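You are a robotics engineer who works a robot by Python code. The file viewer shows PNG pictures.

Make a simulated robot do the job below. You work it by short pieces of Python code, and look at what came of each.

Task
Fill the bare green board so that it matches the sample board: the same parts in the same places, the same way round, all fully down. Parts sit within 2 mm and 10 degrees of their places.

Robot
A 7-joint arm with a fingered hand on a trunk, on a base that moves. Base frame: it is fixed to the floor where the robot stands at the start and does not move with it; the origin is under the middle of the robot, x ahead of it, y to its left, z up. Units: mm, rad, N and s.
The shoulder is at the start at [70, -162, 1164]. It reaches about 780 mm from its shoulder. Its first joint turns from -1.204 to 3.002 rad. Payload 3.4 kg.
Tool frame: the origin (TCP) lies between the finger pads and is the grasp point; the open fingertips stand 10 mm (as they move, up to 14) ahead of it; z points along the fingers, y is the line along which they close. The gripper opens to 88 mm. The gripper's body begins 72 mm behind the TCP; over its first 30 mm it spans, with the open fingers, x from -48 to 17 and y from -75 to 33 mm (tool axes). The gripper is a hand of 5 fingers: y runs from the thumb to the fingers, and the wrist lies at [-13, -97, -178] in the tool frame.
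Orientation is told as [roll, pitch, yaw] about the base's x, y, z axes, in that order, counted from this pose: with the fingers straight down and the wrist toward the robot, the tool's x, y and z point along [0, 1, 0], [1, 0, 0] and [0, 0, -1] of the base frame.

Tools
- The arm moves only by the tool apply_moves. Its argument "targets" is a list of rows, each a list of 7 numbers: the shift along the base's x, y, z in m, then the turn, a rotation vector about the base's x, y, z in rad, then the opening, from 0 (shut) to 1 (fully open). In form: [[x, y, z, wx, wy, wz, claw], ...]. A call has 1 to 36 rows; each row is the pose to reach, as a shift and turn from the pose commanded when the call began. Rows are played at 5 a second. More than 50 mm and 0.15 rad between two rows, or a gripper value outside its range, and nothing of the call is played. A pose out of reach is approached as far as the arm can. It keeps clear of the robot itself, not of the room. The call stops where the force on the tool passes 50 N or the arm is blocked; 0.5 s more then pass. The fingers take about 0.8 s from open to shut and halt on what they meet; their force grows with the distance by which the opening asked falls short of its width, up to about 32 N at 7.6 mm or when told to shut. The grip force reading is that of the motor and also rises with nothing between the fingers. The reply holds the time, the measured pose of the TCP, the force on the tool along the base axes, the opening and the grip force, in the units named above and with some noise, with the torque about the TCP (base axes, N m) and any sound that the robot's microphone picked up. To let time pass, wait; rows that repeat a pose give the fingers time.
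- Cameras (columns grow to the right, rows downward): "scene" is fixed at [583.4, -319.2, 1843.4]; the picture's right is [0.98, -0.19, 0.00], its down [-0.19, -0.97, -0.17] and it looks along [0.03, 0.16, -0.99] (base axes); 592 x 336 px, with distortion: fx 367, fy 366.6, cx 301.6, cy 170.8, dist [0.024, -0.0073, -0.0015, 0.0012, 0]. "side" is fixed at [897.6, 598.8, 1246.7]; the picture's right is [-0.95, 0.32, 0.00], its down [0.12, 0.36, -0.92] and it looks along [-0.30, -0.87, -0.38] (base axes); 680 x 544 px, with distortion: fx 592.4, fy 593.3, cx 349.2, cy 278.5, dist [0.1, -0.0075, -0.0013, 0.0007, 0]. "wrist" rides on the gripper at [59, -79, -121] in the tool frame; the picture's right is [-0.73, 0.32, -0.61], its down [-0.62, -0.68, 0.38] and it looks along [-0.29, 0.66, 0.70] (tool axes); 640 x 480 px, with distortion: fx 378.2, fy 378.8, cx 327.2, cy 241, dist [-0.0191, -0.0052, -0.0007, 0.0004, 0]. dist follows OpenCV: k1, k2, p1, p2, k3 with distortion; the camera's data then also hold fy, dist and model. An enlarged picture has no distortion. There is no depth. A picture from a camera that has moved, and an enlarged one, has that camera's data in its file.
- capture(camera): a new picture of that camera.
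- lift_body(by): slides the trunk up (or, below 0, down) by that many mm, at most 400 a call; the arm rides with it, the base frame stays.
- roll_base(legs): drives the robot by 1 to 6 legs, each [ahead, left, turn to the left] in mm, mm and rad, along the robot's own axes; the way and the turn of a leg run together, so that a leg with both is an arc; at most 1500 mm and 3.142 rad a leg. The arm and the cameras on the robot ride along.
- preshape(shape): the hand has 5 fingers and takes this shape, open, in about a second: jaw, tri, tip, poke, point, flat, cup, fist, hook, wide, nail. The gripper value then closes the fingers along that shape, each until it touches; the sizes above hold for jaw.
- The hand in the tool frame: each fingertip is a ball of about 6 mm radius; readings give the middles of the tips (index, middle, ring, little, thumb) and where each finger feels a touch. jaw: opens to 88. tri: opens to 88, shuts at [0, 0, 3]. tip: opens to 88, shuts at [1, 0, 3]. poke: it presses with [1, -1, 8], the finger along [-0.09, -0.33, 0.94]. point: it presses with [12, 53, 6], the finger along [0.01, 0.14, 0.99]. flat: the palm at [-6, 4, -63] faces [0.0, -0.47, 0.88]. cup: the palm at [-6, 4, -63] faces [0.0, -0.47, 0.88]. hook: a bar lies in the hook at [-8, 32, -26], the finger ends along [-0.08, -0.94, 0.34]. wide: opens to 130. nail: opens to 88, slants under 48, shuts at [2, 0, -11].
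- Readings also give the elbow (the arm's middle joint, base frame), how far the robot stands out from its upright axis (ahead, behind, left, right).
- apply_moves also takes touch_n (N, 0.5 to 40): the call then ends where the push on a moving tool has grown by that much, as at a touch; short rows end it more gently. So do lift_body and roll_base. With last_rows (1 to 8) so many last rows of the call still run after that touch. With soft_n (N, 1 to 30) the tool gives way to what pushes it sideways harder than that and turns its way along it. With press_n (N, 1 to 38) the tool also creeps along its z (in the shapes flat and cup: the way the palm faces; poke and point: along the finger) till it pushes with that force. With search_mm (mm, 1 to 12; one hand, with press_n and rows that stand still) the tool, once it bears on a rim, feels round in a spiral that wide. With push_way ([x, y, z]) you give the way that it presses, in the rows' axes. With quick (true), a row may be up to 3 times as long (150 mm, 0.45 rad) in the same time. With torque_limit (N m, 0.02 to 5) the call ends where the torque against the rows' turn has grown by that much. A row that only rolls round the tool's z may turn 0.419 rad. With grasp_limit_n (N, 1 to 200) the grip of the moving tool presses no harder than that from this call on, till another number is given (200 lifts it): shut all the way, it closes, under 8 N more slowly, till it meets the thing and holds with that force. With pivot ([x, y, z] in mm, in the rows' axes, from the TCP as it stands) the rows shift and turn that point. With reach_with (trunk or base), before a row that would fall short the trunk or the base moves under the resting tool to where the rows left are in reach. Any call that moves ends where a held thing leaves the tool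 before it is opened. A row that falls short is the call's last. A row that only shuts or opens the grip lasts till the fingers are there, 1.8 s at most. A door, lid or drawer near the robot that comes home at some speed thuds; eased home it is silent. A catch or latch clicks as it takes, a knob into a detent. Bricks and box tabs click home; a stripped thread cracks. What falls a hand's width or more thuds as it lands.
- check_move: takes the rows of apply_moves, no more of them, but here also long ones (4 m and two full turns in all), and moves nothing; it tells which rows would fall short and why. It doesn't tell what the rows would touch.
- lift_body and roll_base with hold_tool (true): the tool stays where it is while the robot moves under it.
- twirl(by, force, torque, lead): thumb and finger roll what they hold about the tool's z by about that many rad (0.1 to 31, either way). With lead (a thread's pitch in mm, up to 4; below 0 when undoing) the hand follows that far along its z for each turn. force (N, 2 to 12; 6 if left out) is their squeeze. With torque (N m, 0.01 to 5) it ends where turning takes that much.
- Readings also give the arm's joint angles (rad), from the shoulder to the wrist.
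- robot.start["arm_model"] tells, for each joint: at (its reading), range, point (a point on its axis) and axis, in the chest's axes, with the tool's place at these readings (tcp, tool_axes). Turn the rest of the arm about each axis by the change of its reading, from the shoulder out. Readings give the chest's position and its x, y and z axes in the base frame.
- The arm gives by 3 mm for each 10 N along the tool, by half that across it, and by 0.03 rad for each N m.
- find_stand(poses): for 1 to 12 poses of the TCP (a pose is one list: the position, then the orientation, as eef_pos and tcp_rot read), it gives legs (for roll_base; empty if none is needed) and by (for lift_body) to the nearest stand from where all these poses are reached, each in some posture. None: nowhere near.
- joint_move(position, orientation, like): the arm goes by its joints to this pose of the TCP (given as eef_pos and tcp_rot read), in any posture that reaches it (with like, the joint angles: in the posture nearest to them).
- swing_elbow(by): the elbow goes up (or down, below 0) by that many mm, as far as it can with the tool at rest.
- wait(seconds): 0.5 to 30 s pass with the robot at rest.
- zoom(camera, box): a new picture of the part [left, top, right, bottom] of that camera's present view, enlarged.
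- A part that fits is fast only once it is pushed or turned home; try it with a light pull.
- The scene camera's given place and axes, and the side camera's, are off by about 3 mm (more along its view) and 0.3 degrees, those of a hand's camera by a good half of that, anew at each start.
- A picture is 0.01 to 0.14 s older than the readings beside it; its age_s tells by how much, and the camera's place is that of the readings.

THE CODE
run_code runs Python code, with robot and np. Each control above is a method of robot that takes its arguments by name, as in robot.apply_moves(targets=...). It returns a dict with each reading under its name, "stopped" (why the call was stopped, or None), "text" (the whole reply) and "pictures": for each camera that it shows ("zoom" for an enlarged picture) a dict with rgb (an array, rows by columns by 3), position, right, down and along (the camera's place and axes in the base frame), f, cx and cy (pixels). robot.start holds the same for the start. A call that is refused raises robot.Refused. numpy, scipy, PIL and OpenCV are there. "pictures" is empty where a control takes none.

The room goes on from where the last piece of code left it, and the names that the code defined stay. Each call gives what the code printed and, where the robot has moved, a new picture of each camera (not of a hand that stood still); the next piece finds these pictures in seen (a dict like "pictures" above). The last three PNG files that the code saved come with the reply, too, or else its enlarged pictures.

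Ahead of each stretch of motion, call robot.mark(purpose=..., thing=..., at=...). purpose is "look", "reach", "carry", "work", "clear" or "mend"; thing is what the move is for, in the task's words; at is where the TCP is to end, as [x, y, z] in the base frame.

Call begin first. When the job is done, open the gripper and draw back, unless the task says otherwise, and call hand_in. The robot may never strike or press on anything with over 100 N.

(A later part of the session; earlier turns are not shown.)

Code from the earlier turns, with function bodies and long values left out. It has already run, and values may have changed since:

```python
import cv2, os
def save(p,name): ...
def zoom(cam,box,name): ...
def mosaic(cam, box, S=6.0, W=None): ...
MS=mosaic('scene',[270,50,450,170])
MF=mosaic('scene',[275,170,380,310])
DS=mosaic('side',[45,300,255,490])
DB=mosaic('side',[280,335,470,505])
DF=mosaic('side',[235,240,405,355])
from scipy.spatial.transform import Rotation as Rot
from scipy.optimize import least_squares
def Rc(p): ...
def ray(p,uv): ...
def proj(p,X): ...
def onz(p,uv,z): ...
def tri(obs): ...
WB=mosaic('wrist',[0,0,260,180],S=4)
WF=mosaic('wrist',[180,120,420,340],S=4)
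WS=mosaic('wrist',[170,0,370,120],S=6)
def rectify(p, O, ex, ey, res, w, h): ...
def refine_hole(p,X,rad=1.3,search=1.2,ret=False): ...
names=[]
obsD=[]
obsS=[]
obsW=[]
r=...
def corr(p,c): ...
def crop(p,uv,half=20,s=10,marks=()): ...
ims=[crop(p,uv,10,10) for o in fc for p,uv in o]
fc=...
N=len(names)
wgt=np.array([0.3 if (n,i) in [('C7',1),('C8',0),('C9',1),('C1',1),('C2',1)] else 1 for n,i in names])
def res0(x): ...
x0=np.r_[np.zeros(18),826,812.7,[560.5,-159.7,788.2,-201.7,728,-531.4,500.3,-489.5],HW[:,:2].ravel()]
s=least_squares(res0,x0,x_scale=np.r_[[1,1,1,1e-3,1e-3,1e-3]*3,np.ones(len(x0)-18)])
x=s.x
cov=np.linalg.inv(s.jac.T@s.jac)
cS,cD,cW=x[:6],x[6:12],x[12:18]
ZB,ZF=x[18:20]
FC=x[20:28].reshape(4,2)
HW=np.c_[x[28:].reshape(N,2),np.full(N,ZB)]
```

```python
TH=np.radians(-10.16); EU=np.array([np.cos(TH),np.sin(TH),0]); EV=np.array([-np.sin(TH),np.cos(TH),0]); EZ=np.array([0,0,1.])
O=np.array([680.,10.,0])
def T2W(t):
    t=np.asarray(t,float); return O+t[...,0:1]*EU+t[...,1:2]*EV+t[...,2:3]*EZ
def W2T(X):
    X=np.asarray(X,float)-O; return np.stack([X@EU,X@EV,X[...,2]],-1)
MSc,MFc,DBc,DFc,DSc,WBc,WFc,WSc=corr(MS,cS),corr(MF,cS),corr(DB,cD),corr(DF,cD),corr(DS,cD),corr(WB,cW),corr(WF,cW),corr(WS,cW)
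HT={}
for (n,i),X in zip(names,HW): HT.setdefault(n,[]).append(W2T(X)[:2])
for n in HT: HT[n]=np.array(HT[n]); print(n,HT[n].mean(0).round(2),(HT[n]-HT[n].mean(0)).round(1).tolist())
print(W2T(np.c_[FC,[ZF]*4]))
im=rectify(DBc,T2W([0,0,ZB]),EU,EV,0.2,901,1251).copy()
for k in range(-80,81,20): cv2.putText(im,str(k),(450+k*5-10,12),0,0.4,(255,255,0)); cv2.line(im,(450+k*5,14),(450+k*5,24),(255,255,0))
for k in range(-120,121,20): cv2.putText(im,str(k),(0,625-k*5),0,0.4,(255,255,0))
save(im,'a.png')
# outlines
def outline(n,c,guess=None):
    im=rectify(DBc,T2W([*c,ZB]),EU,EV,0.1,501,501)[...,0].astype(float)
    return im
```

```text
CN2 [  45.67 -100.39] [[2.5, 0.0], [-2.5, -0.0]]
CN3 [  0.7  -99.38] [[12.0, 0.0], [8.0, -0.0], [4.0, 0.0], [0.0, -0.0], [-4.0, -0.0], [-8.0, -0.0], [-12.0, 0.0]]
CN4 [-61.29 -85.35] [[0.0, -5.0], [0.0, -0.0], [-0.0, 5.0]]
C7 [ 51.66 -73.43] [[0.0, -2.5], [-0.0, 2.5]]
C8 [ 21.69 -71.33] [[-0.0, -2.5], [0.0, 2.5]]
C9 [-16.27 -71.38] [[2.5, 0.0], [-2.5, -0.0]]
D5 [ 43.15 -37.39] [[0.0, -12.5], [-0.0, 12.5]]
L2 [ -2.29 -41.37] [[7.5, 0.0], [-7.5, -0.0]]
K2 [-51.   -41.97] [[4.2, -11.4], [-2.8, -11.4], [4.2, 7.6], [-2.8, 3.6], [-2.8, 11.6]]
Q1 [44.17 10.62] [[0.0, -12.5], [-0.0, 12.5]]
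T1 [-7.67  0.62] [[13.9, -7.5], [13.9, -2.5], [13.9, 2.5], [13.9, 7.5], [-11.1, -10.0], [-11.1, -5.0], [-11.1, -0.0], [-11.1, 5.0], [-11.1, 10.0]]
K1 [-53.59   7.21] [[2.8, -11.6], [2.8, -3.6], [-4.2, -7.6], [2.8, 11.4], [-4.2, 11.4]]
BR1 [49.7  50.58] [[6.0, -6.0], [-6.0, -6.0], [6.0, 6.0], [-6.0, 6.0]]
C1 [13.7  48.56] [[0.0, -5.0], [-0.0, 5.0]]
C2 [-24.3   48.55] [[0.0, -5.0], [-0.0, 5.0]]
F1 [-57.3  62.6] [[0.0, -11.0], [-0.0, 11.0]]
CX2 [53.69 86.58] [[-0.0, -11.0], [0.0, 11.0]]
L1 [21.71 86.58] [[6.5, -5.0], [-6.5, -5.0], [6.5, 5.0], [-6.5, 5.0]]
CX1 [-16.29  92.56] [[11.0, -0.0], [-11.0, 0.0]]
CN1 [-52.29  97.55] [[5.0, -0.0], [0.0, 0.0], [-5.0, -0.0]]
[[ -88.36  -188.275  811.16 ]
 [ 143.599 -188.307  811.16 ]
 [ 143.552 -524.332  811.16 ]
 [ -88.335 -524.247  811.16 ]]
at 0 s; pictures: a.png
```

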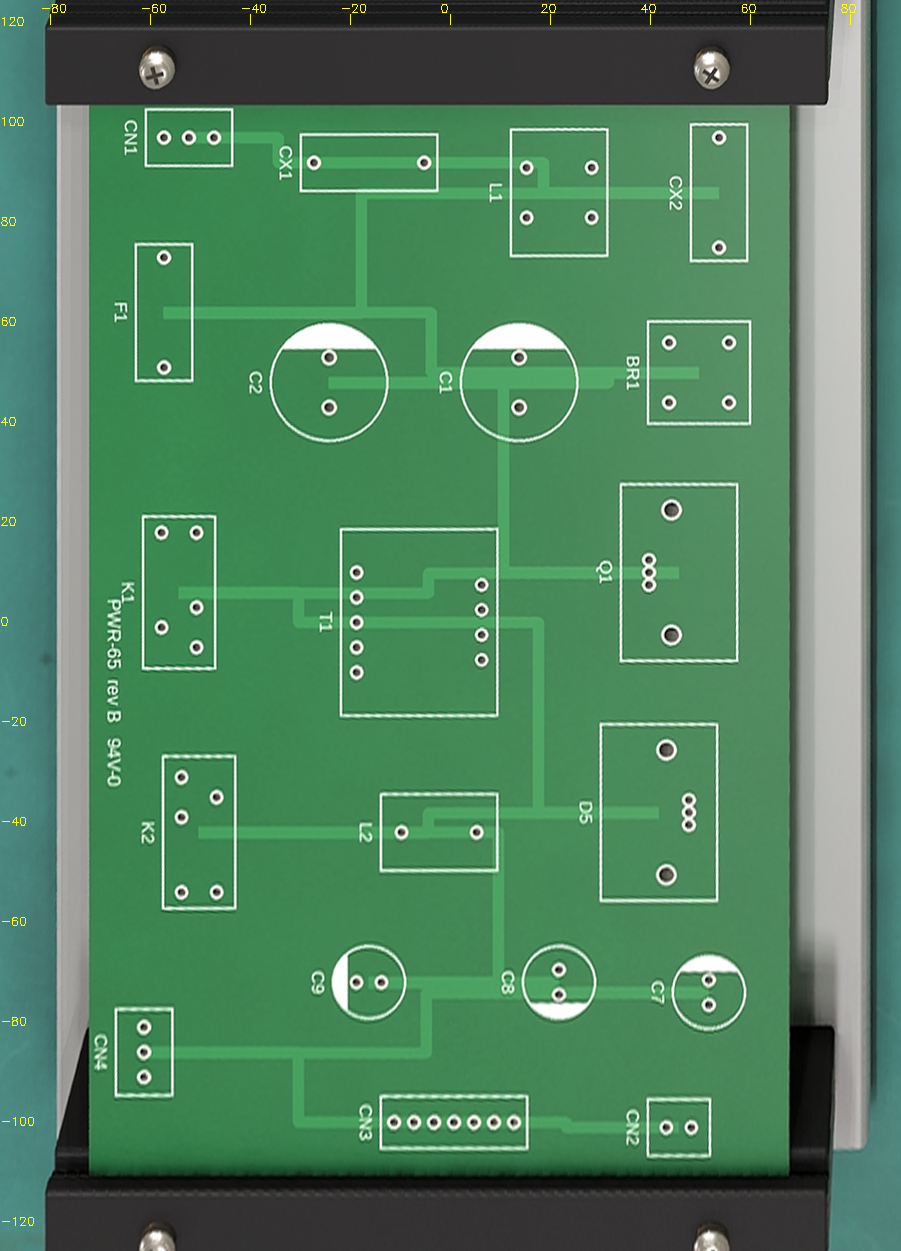

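```python
pts={
'K2 top fl':((85,100),(881,460)),'K2 top fr':((146,99),(772,471)),
'T1 top':((236,108),(615,420)),
'CN2 screws':((355,111),(404,493)),
'C8a top':((116,228),(790,345)),
'C9 top':((361,225),(388,370)),
'CXa top':((480,226),(184,402)),
'purple':((117,347),(757,271)),
'L1 top':((239,347),(566,286)),
'CNa mid':((361,344),(375,327)),
'Cbig a':((490,342),(178,273)),
'CNb mid':((118,467),(727,235)),
'BR +':((357,474),(372,268)),
'F1':((120,588),(699,180)),
'K1 top':((244,587),(526,175)),
'HSa':((359,588),(363,131)),
'C7':((496,587),(173,169)),
'Cbig b':((504,717),(168,80)),
'HSb corner':((81,714),(726,56)),
'CXb':((371,713),(340,114)),
'L2':((237,228),(590,350)),
'CN3 wall':((465,83),(208,534)),
}
for k,(a,b) in pts.items():
    X,e=tri([(MFc,a),(DFc,b)]); t=W2T(X); print(k,t[:2].round(1),'h',round(t[2]-ZF,1),np.round(e,1))
big=lambda p,box,s: cv2.resize(p['rgb'][box[1]:box[3],box[0]:box[2]],None,fx=s,fy=s,interpolation=cv2.INTER_CUBIC)
save(big(DF,(100,30,560,600),2.4),'a.png'); save(big(DF,(480,30,920,580),2.4),'b.png'); save(big(MF,(60,50,560,770),2),'c.png')
```

```text
K2 top fl [ -70.6 -215.6] h 16.9 [0.3 0.3]
K2 top fr [ -41.7 -215.4] h 15.9 [0.2 0.2]
T1 top [  -0.5 -221.9] h 30.7 [0. 0.]
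CN2 screws [  55.6 -221.8] h 13.5 [0.1 0.1]
C8a top [ -56.6 -275.7] h 24.5 [0.4 0.4]
C9 top [  55.8 -275.7] h 24.6 [0.4 0.4]
CXa top [ 111.5 -276.4] h 18.4 [0. 0.]
purple [ -56.5 -329.6] h 24.2 [0.4 0.4]
L1 top [  -0.6 -330.3] h 22.8 [0.1 0.1]
CNa mid [  55.6 -329.5] h 13.8 [0.1 0.1]
Cbig a [ 111.5 -329.5] h 34.4 [0.3 0.3]
CNb mid [ -56.6 -383.5] h 13.6 [0.2 0.2]
BR + [  52.7 -388.1] h 7.6 [0.1 0.1]
F1 [ -56.1 -437.2] h 10.8 [0.2 0.2]
K1 top [  -0.2 -436.9] h 16.0 [0.2 0.2]
HSa [  50.6 -436.3] h 34.1 [0.5 0.5]
C7 [ 111.6 -437.3] h 24.5 [0.5 0.5]
Cbig b [ 111.6 -491.6] h 34.7 [0.4 0.4]
HSb corner [ -73.2 -488.3] h 34.3 [0.2 0.2]
CXb [  55.4 -491.5] h 19.6 [0.1 0.1]
L2 [  -0.8 -276.6] h 26.4 [0. 0.]
CN3 wall [ 107.4 -209. ] h 12.0 [0.4 0.4]
at 0 s; pictures: a.png, b.png, c.png
```

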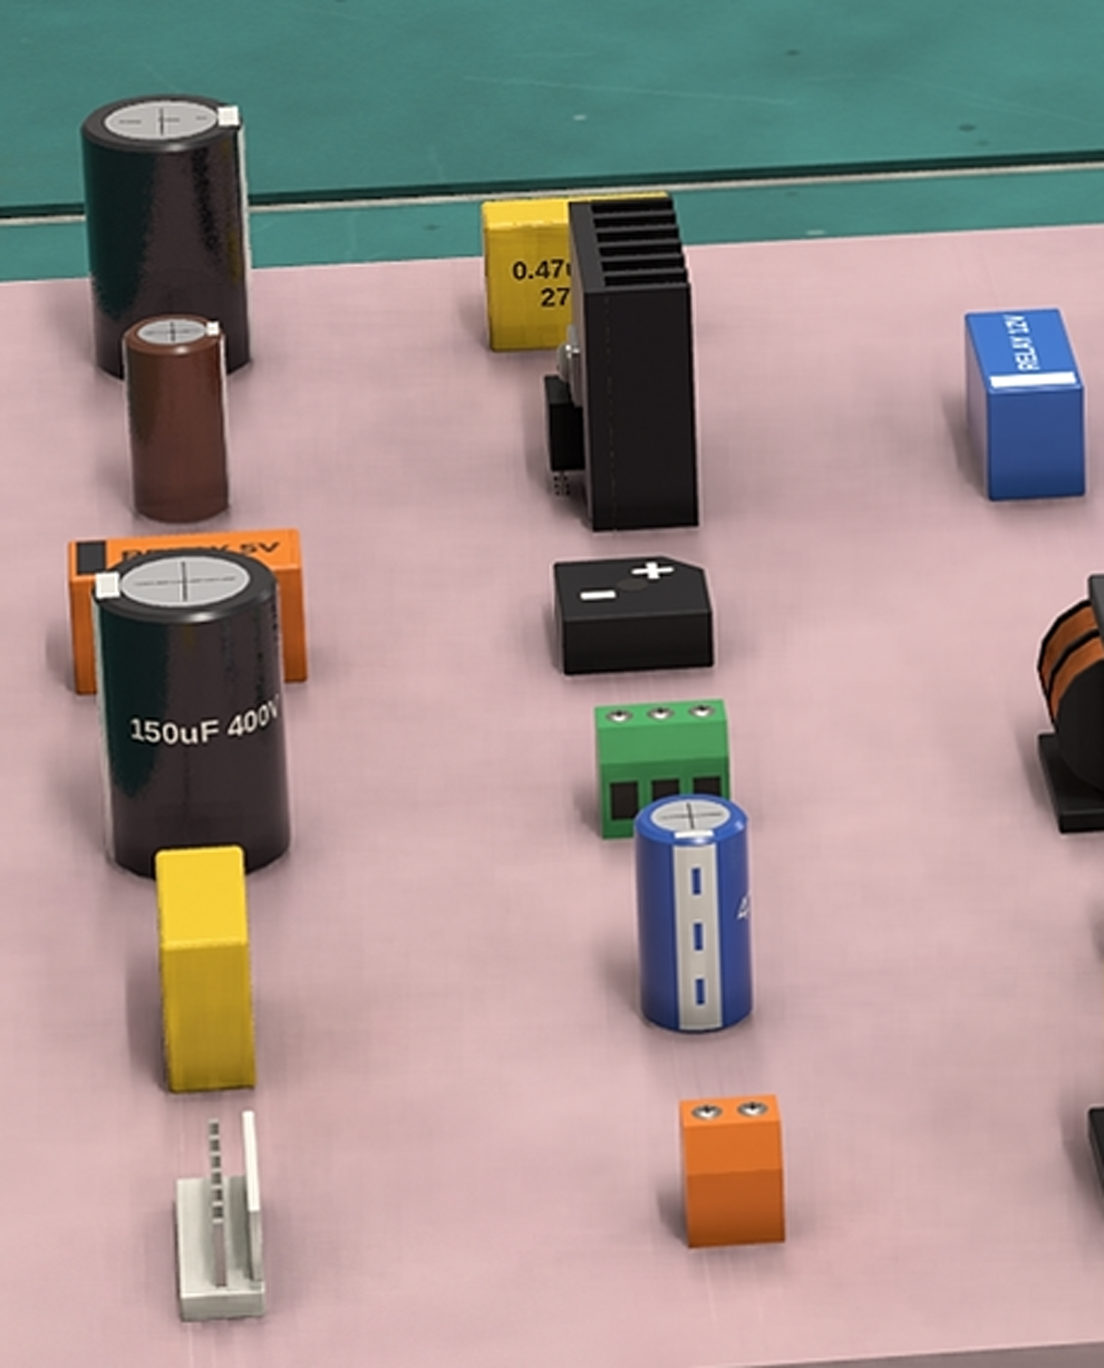

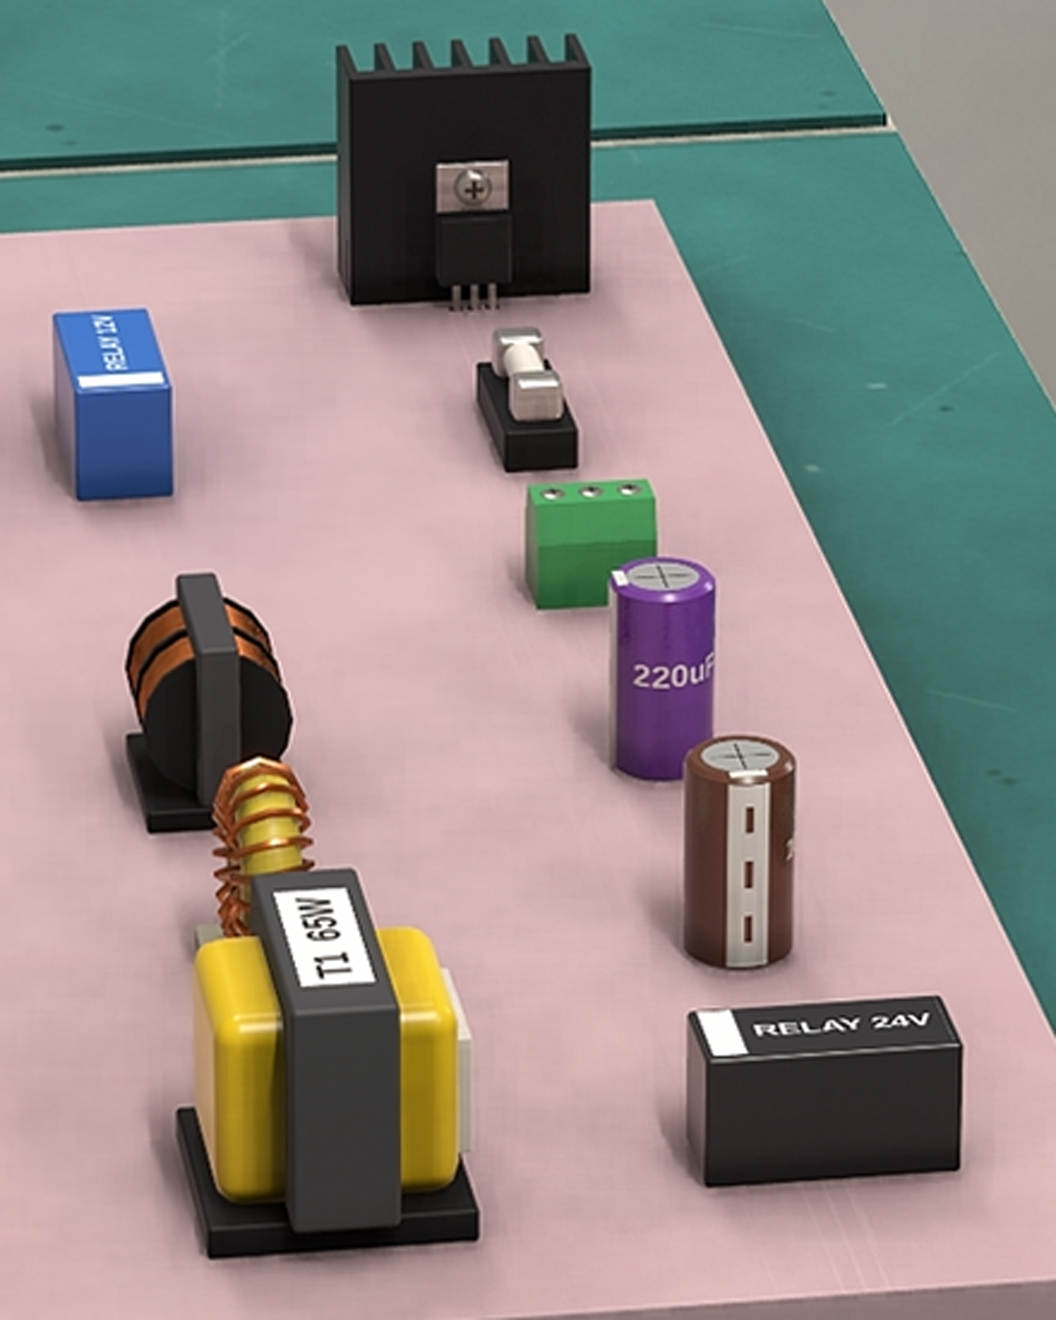

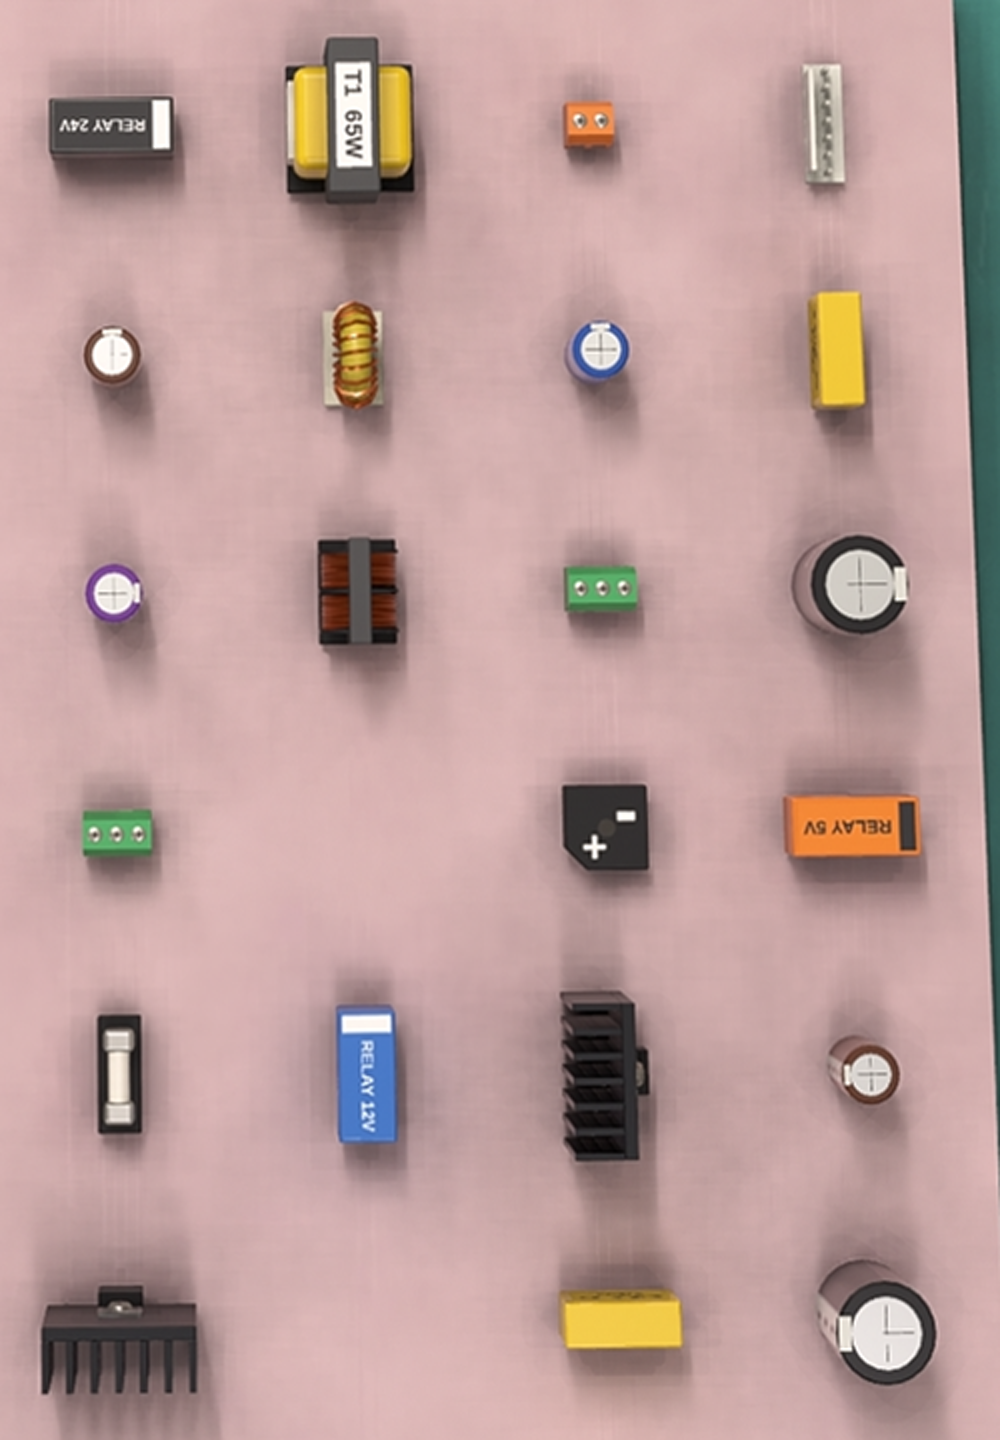

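```python
AM=robot.start['arm_model']; Q0=np.array(AM['at']); QR=np.array(AM['range']); JP=np.array(AM['point']); JA=np.array(AM['axis']); JA=JA/np.linalg.norm(JA,axis=1)[:,None]
R0=np.array([[0,1,0],[1,0,0],[0,0,-1.]]).T   # columns: tool x,y,z
def rpy2R(r): return Rot.from_euler('xyz',r).as_matrix()@R0
def R2rpy(R): return Rot.from_matrix(R@R0.T).as_euler('xyz')
TA=np.array(AM['tool_axes']).T; TP=np.array(AM['tcp'])
def rod(a,t):
    K=np.array([[0,-a[2],a[1]],[a[2],0,-a[0]],[-a[1],a[0],0]]); return np.eye(3)+np.sin(t)*K+(1-np.cos(t))*K@K
def fk(q):
    R=np.eye(3); t=np.zeros(3); P=[];A=[]
    for i in range(7):
        P.append(R@JP[i]+t); A.append(R@JA[i])
        Ri=rod(JA[i],q[i]-Q0[i]); t=t+R@(JP[i]-Ri@JP[i]); R=R@Ri
    p=R@TP+t; P=np.array(P);A=np.array(A)
    J=np.vstack([np.cross(A,p-P).T,A.T*200]); return p,R@TA,P,J
def ik(p,R,q,iters=60,cent=0.1):
    q=q.copy(); mid=QR.mean(1); hw=(QR[:,1]-QR[:,0])/2
    for it in range(iters):
        pp,RR,P,J=fk(q); e=np.r_[p-pp,200*Rot.from_matrix(R@RR.T).as_rotvec()]
        Ji=J.T@np.linalg.inv(J@J.T+25*np.eye(6)); s=(q-mid)/hw
        dq=Ji@e
        if it<iters-8: dq=dq+(np.eye(7)-Ji@J)@(-cent*s**5*2)
        dq*=min(1,0.3/np.abs(dq).max()); q=np.clip(q+dq,QR[:,0],QR[:,1])
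    pp,RR,P,J=fk(q); e=np.r_[p-pp,200*Rot.from_matrix(R@RR.T).as_rotvec()]
    return q,np.linalg.norm(e),np.minimum(q-QR[:,0],QR[:,1]-q),P
def yawR(deg): return rpy2R([0,0,np.radians(deg)])
print(T2W([[0,0,ZB],[27,-356,ZF]]))
# bench edge
print(W2T(onz(corr(robot.start['pictures']['scene'],cS),(267,100),800)),W2T(onz(corr(robot.start['pictures']['scene'],cS),(266,300),800)))
import time; t0=time.time()
pts=[T2W(t) for t in ([-55,95,840],[52,90,840],[-60,-85,840],[50,-100,840],[-56,-221,830],[111,-221,830],[-56,-491,830],[111,-491,830])]
for bx,by,cz in [(0,0,1163),(100,0,1163),(200,0,1163),(100,0,1263),(200,0,1263),(200,-100,1263),(200,100,1263)]:
    print(bx,by,cz)
    for ys in ([-10,-55,-100],[-10,35,80,125,170]):
        out={}
        for X in pts:
            q=Q0.copy()
            for y in ys:
                q,e,m,P=ik(X-[bx,by,cz],yawR(y),q,30); out.setdefault(y,[]).append(round(m.min(),2) if e<2 else -round(e))
        for y in out:
            if y in(-100,80,170) or (y==-10 and len(ys)==3): print('   ',y,np.array(out[y]))
print(time.time()-t0)
```

```text
[[ 680.      10.     824.627]
 [ 643.779 -345.18   811.16 ]]
[-134.975   48.603  800.   ] [-135.154 -521.606  800.   ]
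0 0 1163
    -10 [   0.09  -91.      0.28    0.45    0.41  -57.      0.86 -115.  ]
    -100 [-118.   -167.    -61.    -84.    -11.   -117.      0.02 -139.  ]
    80 [ -51.   -148.      0.3   -89.      0.19 -144.    -55.   -189.  ]
    170 [-133 -213 -111 -159 -120 -206 -159 -244]
100 0 1163
    -10 [0.14 0.21 0.11 0.32 0.25 0.56 0.88 0.44]
    -100 [-126. -122.   -3.  -59.    0.  -37.  -10.  -36.]
    80 [  0.54 -47.     0.57   0.25   0.44 -50.   -29.   -99.  ]
    170 [ -88 -131  -74 -124  -43 -133 -165 -172]
200 0 1163
    -10 [ 0.06  0.15 -6.    0.14  0.09  0.41  0.61  0.92]
    -100 [ -75.   -107.    -48.      0.    -48.     -2.    -42.      0.03]
    80 [  0.7    0.53   0.53   0.52   0.59   0.25   0.16 -63.  ]
    170 [ -46.    -92.      0.01  -81.      0.   -146.    -39.   -167.  ]
100 0 1263
    -10 [  0.22 -28.     0.18   0.48   0.41   0.74   0.79 -59.  ]
    -100 [ -98.   -113.     -8.    -42.      0.    -55.      0.04  -82.  ]
    80 [   0.38  -94.      0.66  -24.      0.52  -87.    -21.   -147.  ]
    170 [ -79 -157  -85  -96  -85 -132  -54 -173]
200 0 1263
    -10 [  0.     0.22 -15.     0.24   0.24   0.59   0.77   0.06]
    -100 [-106.   -115.    -47.     -5.    -46.     -5.      0.02    0.21]
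    80 [  0.63   0.45   0.02   0.6    0.03   0.37   0.17 -72.  ]
    170 [-46.   -76.     0.11 -89.     0.09 -82.    -9.   -98.  ]
200 -100 1263
    -10 [  0.03 -73.   -11.     0.14  -9.     0.39   0.55   0.93]
    -100 [-261.   -192.    -27.    -49.    -63.    -18.    -26.      0.02]
    80 [  0.33 -27.     0.43   0.7    0.01   0.43   0.57 -28.  ]
    170 [-119.   -124.      0.    -62.      0.14  -73.      0.03  -70.  ]
200 100 1263
    -10 [ -2.     0.24   0.15   0.43   0.53   0.84   0.67 -45.  ]
    -100 [ -5.   -53.   -40.     0.    -7.     0.     0.22 -47.  ]
    80 [   0.02    0.57   -7.      0.44    0.55  -32.    -41.   -136.  ]
    170 [  -9.    -73.      0.08  -83.      0.03  -98.    -38.   -183.  ]
4.399326801300049
at 0 s; pictures: none, as the robot has not moved
```

```python
def Rz(a): return np.array([[np.cos(a),-np.sin(a),0],[np.sin(a),np.cos(a),0],[0,0,1.]])
def ikw(X,R,st,q,it=25):
    bx,by,h,cz=st; Rh=Rz(-h)
    return ik(Rh@(np.asarray(X)-[bx,by,cz]),Rh@R,q,it)
tests=[([-55,97,835],[-10,80]),([52,90,835],[-10,80]),([-60,-85,835],[-10,80]),([50,-100,835],[-10,80]),([-56,-221,825],[-10,80]),([111,-221,825],[-10,80]),([-56,-491,840],[-10,80]),([111,-491,840],[-10,80]),([-55,0,900],[-10])]
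def score(st):
    out=[]
    for t,ys in tests:
        q=Q0.copy()
        for y in ys:
            q,e,m,P=ikw(T2W(t),yawR(y),st,q,22); out.append(m.min() if e<3 else -e/100)
    return np.array(out)
t0=time.time(); R_=[]
for u in (-470,-430):
    for v in (-250,-150,-50):
        for h in (-10,15,40):
            for cz in (1063,1163,1263):
                b=T2W([u,v,0]); st=(b[0],b[1],np.radians(h),cz); sc=score(st); R_.append((sc.min(),np.sort(sc)[:4].mean(),u,v,h,cz,sc))
R_.sort(key=lambda r:-r[1])
for r in R_[:12]: print(np.round(r[:6],2),r[6].round(2))
print(time.time()-t0)
```

```text
[  -0.49   -0.17 -470.   -250.     40.   1163.  ] [ 0.02  0.18  0.07  0.71 -0.16  0.21 -0.04  0.61 -0.49  0.29  0.3   0.54  0.    0.4   0.39  0.22  0.  ]
[  -0.36   -0.23 -470.   -250.     40.   1263.  ] [ 0.    0.28  0.18  0.01 -0.36  0.3   0.12  0.09 -0.2   0.56  0.46  0.63 -0.17  0.02 -0.18  0.04 -0.05]
[  -0.43   -0.29 -470.   -150.     15.   1263.  ] [ 0.    0.13  0.2   0.02 -0.33  0.13  0.17  0.04  0.11  0.02  0.53  0.34 -0.43  0.5   0.57 -0.35 -0.04]
[  -0.62   -0.3  -430.   -150.     15.   1263.  ] [-0.05  0.2   0.1  -0.09 -0.62  0.15  0.07  0.03  0.    0.06  0.43  0.26 -0.34  0.48  0.58 -0.13 -0.04]
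[  -0.89   -0.31 -430.    -50.    -10.   1263.  ] [-0.1   0.09  0.17  0.02 -0.16  0.03  0.25  0.05  0.31 -0.03  0.62  0.33  0.7   0.15  0.89 -0.89 -0.07]
[  -0.64   -0.32 -430.    -50.    -10.   1163.  ] [ 0.01  0.12  0.11 -0.04 -0.17 -0.28  0.13 -0.18  0.11  0.57  0.44  0.29  0.65  0.05  0.88 -0.64  0.05]
[  -0.61   -0.32 -430.   -250.     15.   1263.  ] [ 0.03  0.03  0.07  0.31 -0.14  0.15  0.05  0.05 -0.61  0.23  0.27  0.12  0.34 -0.53  0.74  0.43  0.  ]
[  -0.43   -0.32 -430.   -150.    -10.   1263.  ] [-0.05 -0.28 -0.43 -0.3  -0.23  0.09  0.16  0.02  0.04 -0.04  0.45  0.24  0.59  0.44  0.82 -0.28  0.  ]
[  -0.46   -0.33 -430.   -250.     15.   1163.  ] [ 0.01  0.05  0.09  0.51  0.    0.07  0.02 -0.46 -0.4  -0.46  0.13  0.72  0.06  0.57  0.58  0.33  0.08]
[  -0.82   -0.33 -470.    -50.    -10.   1163.  ] [ 0.04  0.04  0.17  0.46 -0.04 -0.36  0.21  0.54  0.22  0.66  0.51  0.14  0.77 -0.11  0.83 -0.82  0.08]
[  -0.59   -0.37 -470.   -150.    -10.   1163.  ] [-0.07  0.25 -0.12 -0.37  0.01  0.03  0.17  0.    0.   -0.59  0.37  0.29  0.46  0.23  0.78 -0.39  0.1 ]
[  -0.6    -0.39 -430.   -150.    -10.   1163.  ] [-0.25 -0.22  0.02  0.2   0.    0.06  0.1  -0.11 -0.22 -0.6   0.29  0.44  0.34  0.29  0.77 -0.48  0.08]
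5.137664794921875
at 0 s; pictures: none, as the robot has not moved
```

```python
def rv(R):
    v=np.array([R[2,1]-R[1,2],R[0,2]-R[2,0],R[1,0]-R[0,1]])/2; s=np.linalg.norm(v); c=(np.trace(R)-1)/2
    return v*(np.arctan2(s,c)/s) if s>1e-9 else v
def conv(p,R,q,n=30,tol=0.3):
    for it in range(n):
        pp,RR,P,J=fk(q); e=np.r_[p-pp,200*rv(R@RR.T)]; ne=np.linalg.norm(e)
        if ne<tol: break
        dq=J.T@np.linalg.solve(J@J.T+(4+ne*0.5)*np.eye(6),e); q=q+dq*min(1,0.4/np.abs(dq).max())
        q[3]=max(q[3],0.45)
    return q,ne,J,P
def marg(q): return np.minimum(q-QR[:,0],QR[:,1]-q)
def best(p,R,q,steps=14,ds=0.15):
    q,e,J,P=conv(p,R,q.copy())
    if e>1: return q,-e/100-0.5,P
    b=(q,marg(q).min(),P); n0=np.linalg.svd(J)[2][-1]
    for sg in(1,-1):
        qq=q.copy(); n=n0*sg; last=b[1]; worse=0
        for k in range(steps):
            qq,e,J,P=conv(p,R,qq+n*ds,4,1.0); n2=np.linalg.svd(J)[2][-1]; n=n2*np.sign(n2@n)
            m=marg(qq).min()
            ok=P[3][1]<-150 and P[3][2]<150
            if m>b[1] and e<3 and ok: b=(qq.copy(),m,P)
            worse=worse+1 if m<last else 0; last=m
            if worse>=3: break
    return b
def bestw(X,R,st,q):
    bx,by,h,cz=st; Rh=Rz(-h); return best(Rh@(np.asarray(X)-[bx,by,cz]),Rh@R,q)
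QS={-10:np.array([1.6,1.0,-1.4,1.7,1.2,-0.9,0.9])}
def score(st,show=False):
    out=[]
    for t,ys in tests:
        q=Q0.copy()
        for y in ys:
            if y==80: q,_,_=bestw(T2W(t),yawR(35),st,q)
            q,m,P=bestw(T2W(t),yawR(y),st,q); out.append(m)
            if show: print(t,y,q.round(2),round(m,2),marg(q).argmin(),P[3].round())
    return np.array(out)
t0=time.time(); R_=[]
for u in (-500,-440):
    for v in (-270,-190,-110):
        for h in (-10,15,40):
            for cz in (1100,1180,1260):
                b=T2W([u,v,0]); st=(b[0],b[1],np.radians(h),cz); sc=score(st); R_.append((sc.min(),np.sort(sc)[:4].mean(),u,v,h,cz,sc))
R_.sort(key=lambda r:-r[0]-r[1])
for r in R_[:12]: print(np.round(r[:6],2),r[6].round(2))
print(time.time()-t0)
```

```text
[  -0.03    0.07 -500.   -270.     40.   1180.  ] [ 0.2   0.82  0.31  0.81  0.03  0.51  0.21  0.87 -0.03  0.43  0.41  0.65  0.28  0.62  0.68  0.17  0.12]
[  -0.13    0.04 -500.   -270.     40.   1100.  ] [ 0.19  0.73  0.24  0.73  0.01  0.38  0.14  0.73 -0.13  0.29  0.26  0.6   0.15  0.41  0.48  0.16  0.13]
[  -0.12   -0.02 -440.   -270.     40.   1260.  ] [ 0.19  0.84  0.3   0.21  0.02  0.53  0.17  0.16 -0.12  0.46  0.38  0.99 -0.06  0.13  0.11  0.39  0.07]
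[  -0.15   -0.09 -440.   -190.     40.   1180.  ] [ 0.08  0.58  0.18 -0.07 -0.12  0.21  0.08  0.6  -0.15  0.27  0.42  0.9   0.02  0.34  0.44  0.03 -0.  ]
[  -0.25   -0.08 -440.   -190.     15.   1180.  ] [-0.25  0.73  0.04  0.71  0.05  0.41  0.18  0.01 -0.09  0.35  0.36  0.69  0.27  0.68  0.78  0.18  0.02]
[  -0.25   -0.08 -440.   -270.     40.   1180.  ] [ 0.17  0.76  0.22  0.85  0.01  0.31  0.09 -0.25 -0.19  0.22  0.26  0.81  0.16  0.6   0.59  0.42  0.11]
[  -0.34   -0.08 -440.   -190.     15.   1100.  ] [-0.34  0.69  0.06  0.71  0.09  0.27  0.18  0.69 -0.15  0.19  0.28  0.61  0.13  0.53  0.66  0.11  0.13]
[  -0.31   -0.16 -440.   -190.     40.   1100.  ] [ 0.12  0.45  0.14  0.74 -0.13  0.05 -0.03  0.47 -0.31  0.11  0.28  0.62 -0.16  0.35  0.32  0.08 -0.02]
[  -0.35   -0.12 -440.   -270.     15.   1180.  ] [-0.11  0.48  0.12  0.37  0.01  0.57  0.21  0.05 -0.03  0.37  0.32  0.75  0.08  0.58  0.62  0.38 -0.35]
[  -0.32   -0.22 -440.   -190.    -10.   1100.  ] [-0.16  0.17 -0.12  0.03 -0.32  0.13  0.22  0.7   0.12  0.07  0.42  0.54  0.18  0.33  0.64  0.06 -0.3 ]
[  -0.41   -0.18 -440.   -270.     15.   1100.  ] [-0.23  0.51 -0.01  0.47  0.09  0.44  0.22  0.75  0.01  0.22  0.28  0.66 -0.08  0.45  0.5   0.28 -0.41]
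[  -0.75   -0.25 -440.   -110.     15.   1100.  ] [ 0.04  0.52  0.23  0.72 -0.07  0.18  0.15  0.63 -0.19  0.25  0.35  0.51  0.3   0.32  0.72 -0.75  0.06]
6.3299126625061035
at 0 s; pictures: none, as the robot has not moved
```

```python
robot.mark(purpose='reach',thing='first part in the foam',at=[600,-420,880])
r=robot.preshape(shape='tip'); print(r['text']); LAST=r
DH=mosaic('side',[420,20,590,185],S=6); save(DH,'a.png')
SH=mosaic('scene',[140,170,250,250],S=6); save(SH,'b.png')
```

```text
time_s: 0.9
eef_pos: [393.9, -231.6, 1051.0]
tcp_rot: [0.003, 0.002, -0.003]
ft_force: [0.2, 0.3, -0.2]
moment: [0.02, -0.01, 0.0]
opening: 88.0
grasp_force: 0.1
shape: tip
fingertips: [[0.1, 49.3, 1.9], [-7.8, -3.2, -35.1], [-21.4, -6.5, -42.6], [-31.1, -6.4, -47.4], [0.0, -50.1, 0.7]]
joint angles: [1.826, 1.374, -1.538, 2.454, 1.25, -1.412, 1.107]
elbow: [153.7, -459.7, 1184.7]
trunk travel left (down, up): [-650.0, 290.0]
robot x, y, heading: [-0.5, 1.2, 0.001]
stands out: [450.0, 261.0, 261.0, 524.0]
chest position: [-0.2, -1.2, 1163.2]
chest axes: [[1.0, 0.0, -0.0002], [0.0, 1.0, 0.0021], [0.0002, -0.0021, 1.0]]
at 1 s; pictures: scene, wrist, side, a.png, b.png
```

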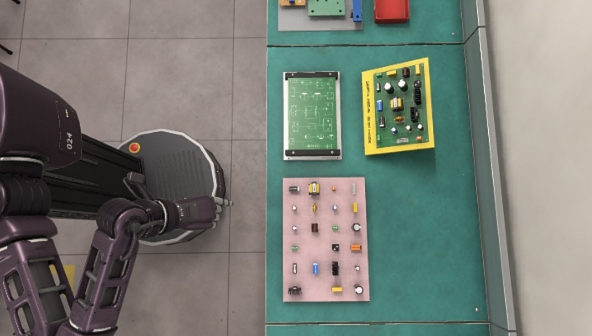

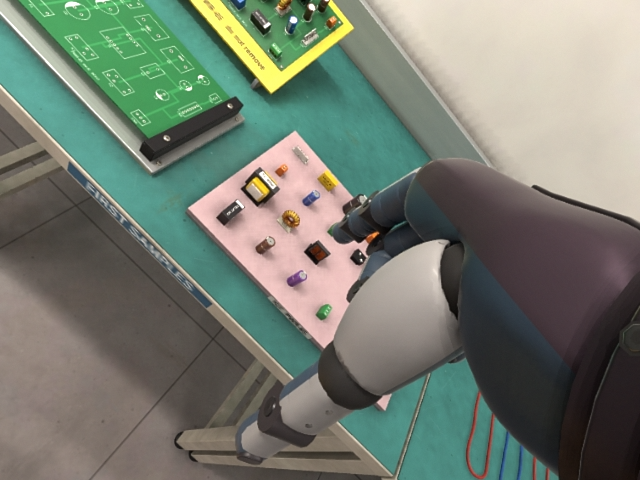

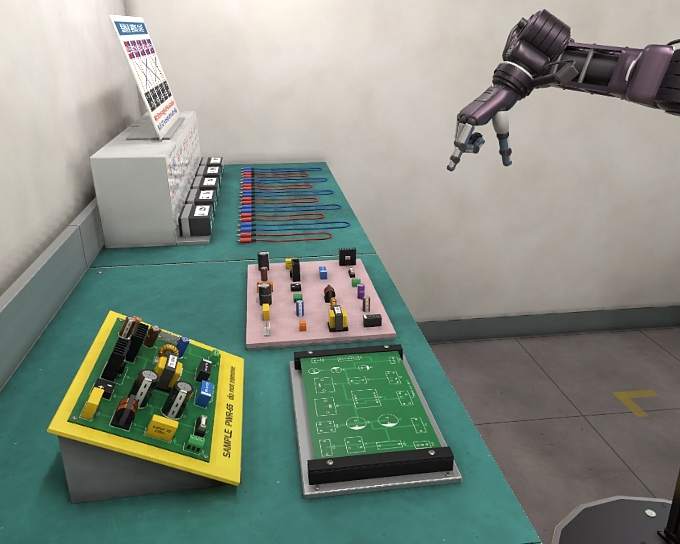

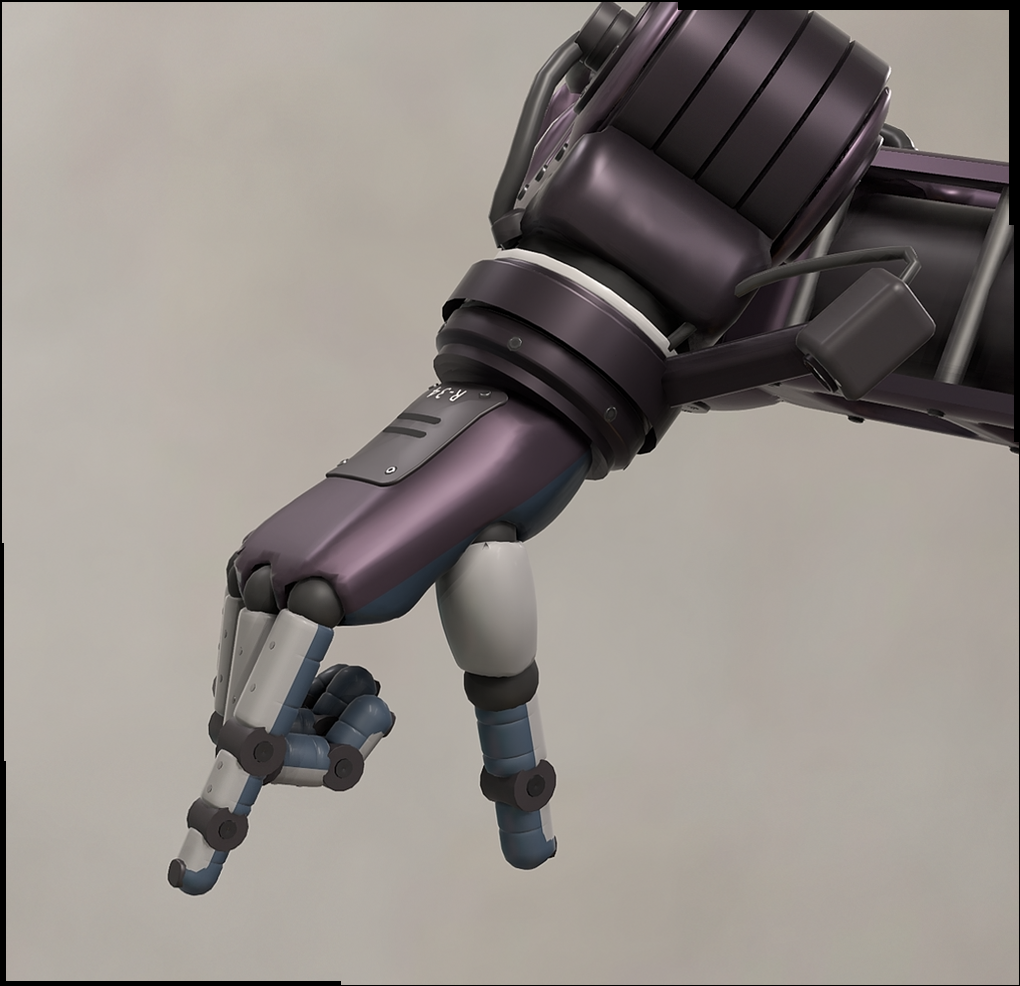

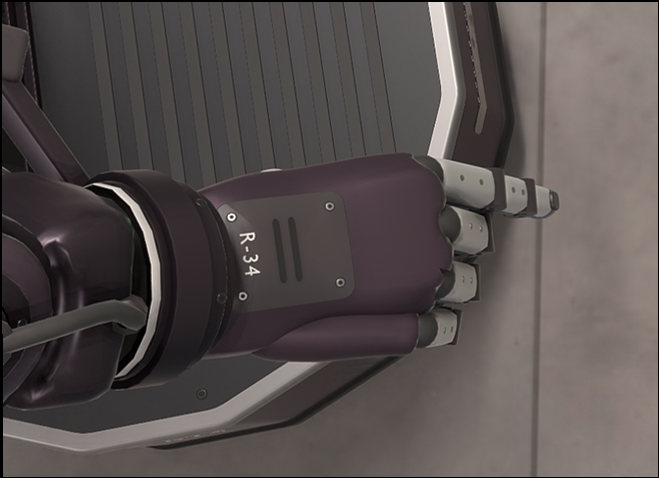

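```python
def pose(r): return np.array(r['eef_pos'],float),rpy2R(r['tcp_rot'])
p,R=pose(r); DHc=corr(DH,cD); SHc=corr(SH,cS)
tips=np.array(r['fingertips'])@R.T+p
im=DH['rgb'].copy()
for X in tips:
    uv=proj(DHc,X); rad=6*DH['f']/((X-DHc['position'])@DHc['along']); cv2.circle(im,tuple(np.round(uv*16).astype(int)),int(rad*16),(255,0,0),1,cv2.LINE_AA,4)
def on_tool_x(cam,uv,x,p,R):
    o,d=ray(cam,uv); o=R.T@(o-p); d=R.T@d; return o+d*(x-o[0])/d[0]
for n,uv,x in [('idx DIP',(226,830),9),('idx PIP',(263,751),12),('idx MCP',(315,600),10),('mid DIP',(343,768),-1),('mid low',(320,786),-9),('mid PIPlow',(270,783),-9),('thumb IP',(535,786),8),('thumb MCP',(500,688),0),('thumb IP c',(517,783),0),('idx DIP c',(217,826),2)]:
    print(n,on_tool_x(DHc,uv,x,p,R).round(1))
save(cv2.resize(im[540:920,140:600],None,fx=2.4,fy=2.4,interpolation=cv2.INTER_CUBIC),'a.png')
im=SH['rgb'].copy()
for X in tips:
    uv=proj(SHc,X); rad=6*SH['f']/((X-SHc['position'])@SHc['along']); cv2.circle(im,tuple(np.round(uv*16).astype(int)),int(rad*16),(255,0,0),1,cv2.LINE_AA,4)
save(cv2.resize(im[120:380,380:620],None,fx=3,fy=3,interpolation=cv2.INTER_CUBIC),'b.png')
w=seen['wrist']; print(w['position'],R.T@(w['position']-p),(Rc(w)@R).round(4))
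```

```text
idx DIP [  9.   46.5 -10.4]
idx PIP [ 12.   39.1 -30.5]
idx MCP [ 10.   26.2 -67.1]
mid DIP [ -1.    7.9 -22.1]
mid low [ -9.    9.7 -16.2]
mid PIPlow [ -9.   24.6 -17.9]
thumb IP [  8.  -44.6 -15.8]
thumb MCP [  0.  -36.4 -40.5]
thumb IP c [  0.  -44.3 -15.2]
idx DIP c [  2.   45.4 -10. ]
[ 315.3 -173.9 1172.7] [  57.828  -79.016 -121.369] [[-0.727  0.323 -0.606]
 [-0.624 -0.68   0.385]
 [-0.288  0.657  0.696]]
at 1 s; pictures: a.png, b.png
```

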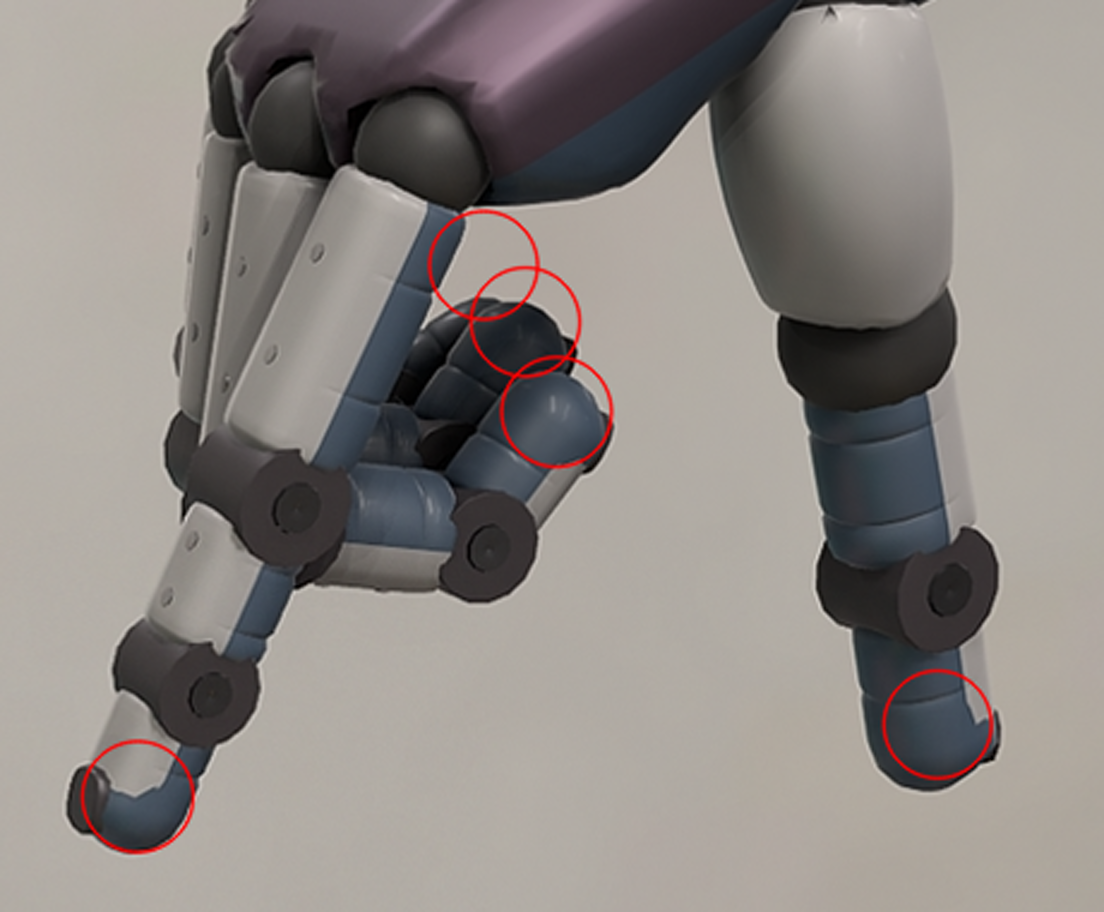

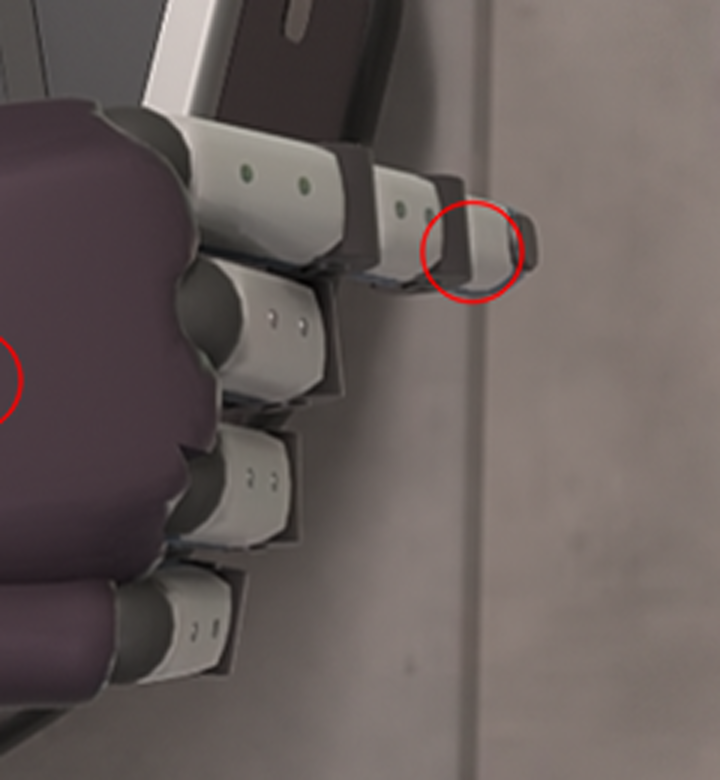

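```python
def chain(st,seq):
    q=Q0.copy(); out=[]; last=-10
    for t,y in seq:
        n=int(np.ceil(abs(y-last)/45))
        for k in range(1,n): q,_,_=bestw(T2W(t),yawR(last+(y-last)*k/n),st,q)
        q,m,P=bestw(T2W(t),yawR(y),st,q); out.append(m); last=y
    return out
opts={'BR -100>80':[([55.6,-383,822],-100),([50,50,835],80)],'BR 170>-10':[([55.6,-383,822],170),([50,50,835],-10)],'BR -10>170':[([55.6,-383,822],-10),([50,50,835],170)],'BR 80>-100':[([55.6,-383,822],80),([50,50,835],-100)],
'CN3 -10>-100':[([111,-221,822],-10),([0,-99,835],-100)],'CN3 170>80':[([111,-221,822],170),([0,-99,835],80)]}
t0=time.time(); RS={k:[] for k in opts}
for u in (-480,-420):
    for v in (-350,-250,-150,-50,50,150,250):
        for h in (-35,-10,15,40,65):
            for cz in (1120,1200,1280):
                b=T2W([u,v,0]); st=(b[0],b[1],np.radians(h),cz)
                for k,seq in opts.items():
                    m=chain(st,seq); RS[k].append((min(m),u,v,h,cz,*m))
print(time.time()-t0)
for k in RS:
    print(k); print(np.array(sorted(RS[k],reverse=True)[:7]).round(2))
```

```text
34.16500759124756
BR -100>80
[[   0.62 -480.     50.     40.   1120.      0.62    0.68]
 [   0.54 -420.    250.     15.   1120.      0.66    0.54]
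 [   0.54 -420.    150.    -10.   1280.      0.54    0.71]
 [   0.53 -480.    150.     15.   1200.      0.53    0.66]
 [   0.5  -480.    -50.     40.   1120.      0.5     0.68]
 [   0.47 -420.     50.     15.   1280.      0.47    0.58]
 [   0.46 -420.    150.     40.   1120.      0.46    0.51]]
BR 170>-10
[[   0.18 -420.   -350.     40.   1200.      0.18    0.24]
 [   0.14 -420.   -150.     15.   1280.      0.14    0.25]
 [   0.08 -480.   -350.     40.   1200.      0.08    0.34]
 [   0.06 -420.   -150.     40.   1120.      0.07    0.06]
 [   0.04 -420.   -150.     15.   1200.      0.04    0.2 ]
 [   0.04 -480.   -350.     65.   1120.      0.21    0.04]
 [   0.03 -480.   -250.     40.   1200.      0.03    0.26]]
BR -10>170
[[   0.23 -420.    150.     40.   1120.      0.23    0.36]
 [   0.19 -420.    -50.     40.   1200.      0.19    0.22]
 [   0.18 -420.   -150.     40.   1200.      0.18    0.19]
 [   0.17 -420.     50.     40.   1200.      0.17    0.19]
 [   0.13 -420.   -150.     40.   1120.      0.32    0.13]
 [   0.13 -420.     50.     40.   1120.      0.13    0.34]
 [   0.11 -420.    -50.     15.   1200.      0.68    0.11]]
BR 80>-100
[[   0.13 -480.   -250.     65.   1120.      0.14    0.13]
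 [   0.09 -480.   -150.     65.   1120.      0.09    0.14]
 [   0.08 -480.   -150.     65.   1200.      0.08    0.38]
 [   0.   -420.   -250.     65.   1280.      0.05    0.  ]
 [  -0.01 -420.   -150.     65.   1120.      0.02   -0.01]
 [  -0.01 -420.    -50.     15.   1120.      0.26   -0.01]
 [  -0.02 -480.   -150.     40.   1200.      0.41   -0.02]]
CN3 -10>-100
[[   0.35 -480.    250.     15.   1120.      0.56    0.35]
 [   0.21 -420.    250.     15.   1120.      0.67    0.21]
 [   0.19 -420.    250.     15.   1280.      0.68    0.19]
 [   0.17 -420.    250.    -10.   1280.      0.54    0.17]
 [   0.17 -480.    250.     40.   1120.      0.45    0.17]
 [   0.17 -480.    150.    -10.   1280.      0.26    0.17]
 [   0.14 -480.    150.     40.   1200.      0.29    0.14]]
CN3 170>80
[[   0.26 -420.   -250.     65.   1200.      0.26    0.36]
 [   0.24 -420.   -250.     65.   1280.      0.24    0.59]
 [   0.23 -420.   -150.     65.   1200.      0.23    0.39]
 [   0.19 -420.   -250.     65.   1120.      0.23    0.19]
 [   0.19 -420.   -150.     40.   1120.      0.19    0.21]
 [   0.19 -420.   -350.     65.   1120.      0.19    0.3 ]
 [   0.13 -420.   -250.     40.   1280.      0.13    0.54]]
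at 1 s; pictures: none, as the robot has not moved
```

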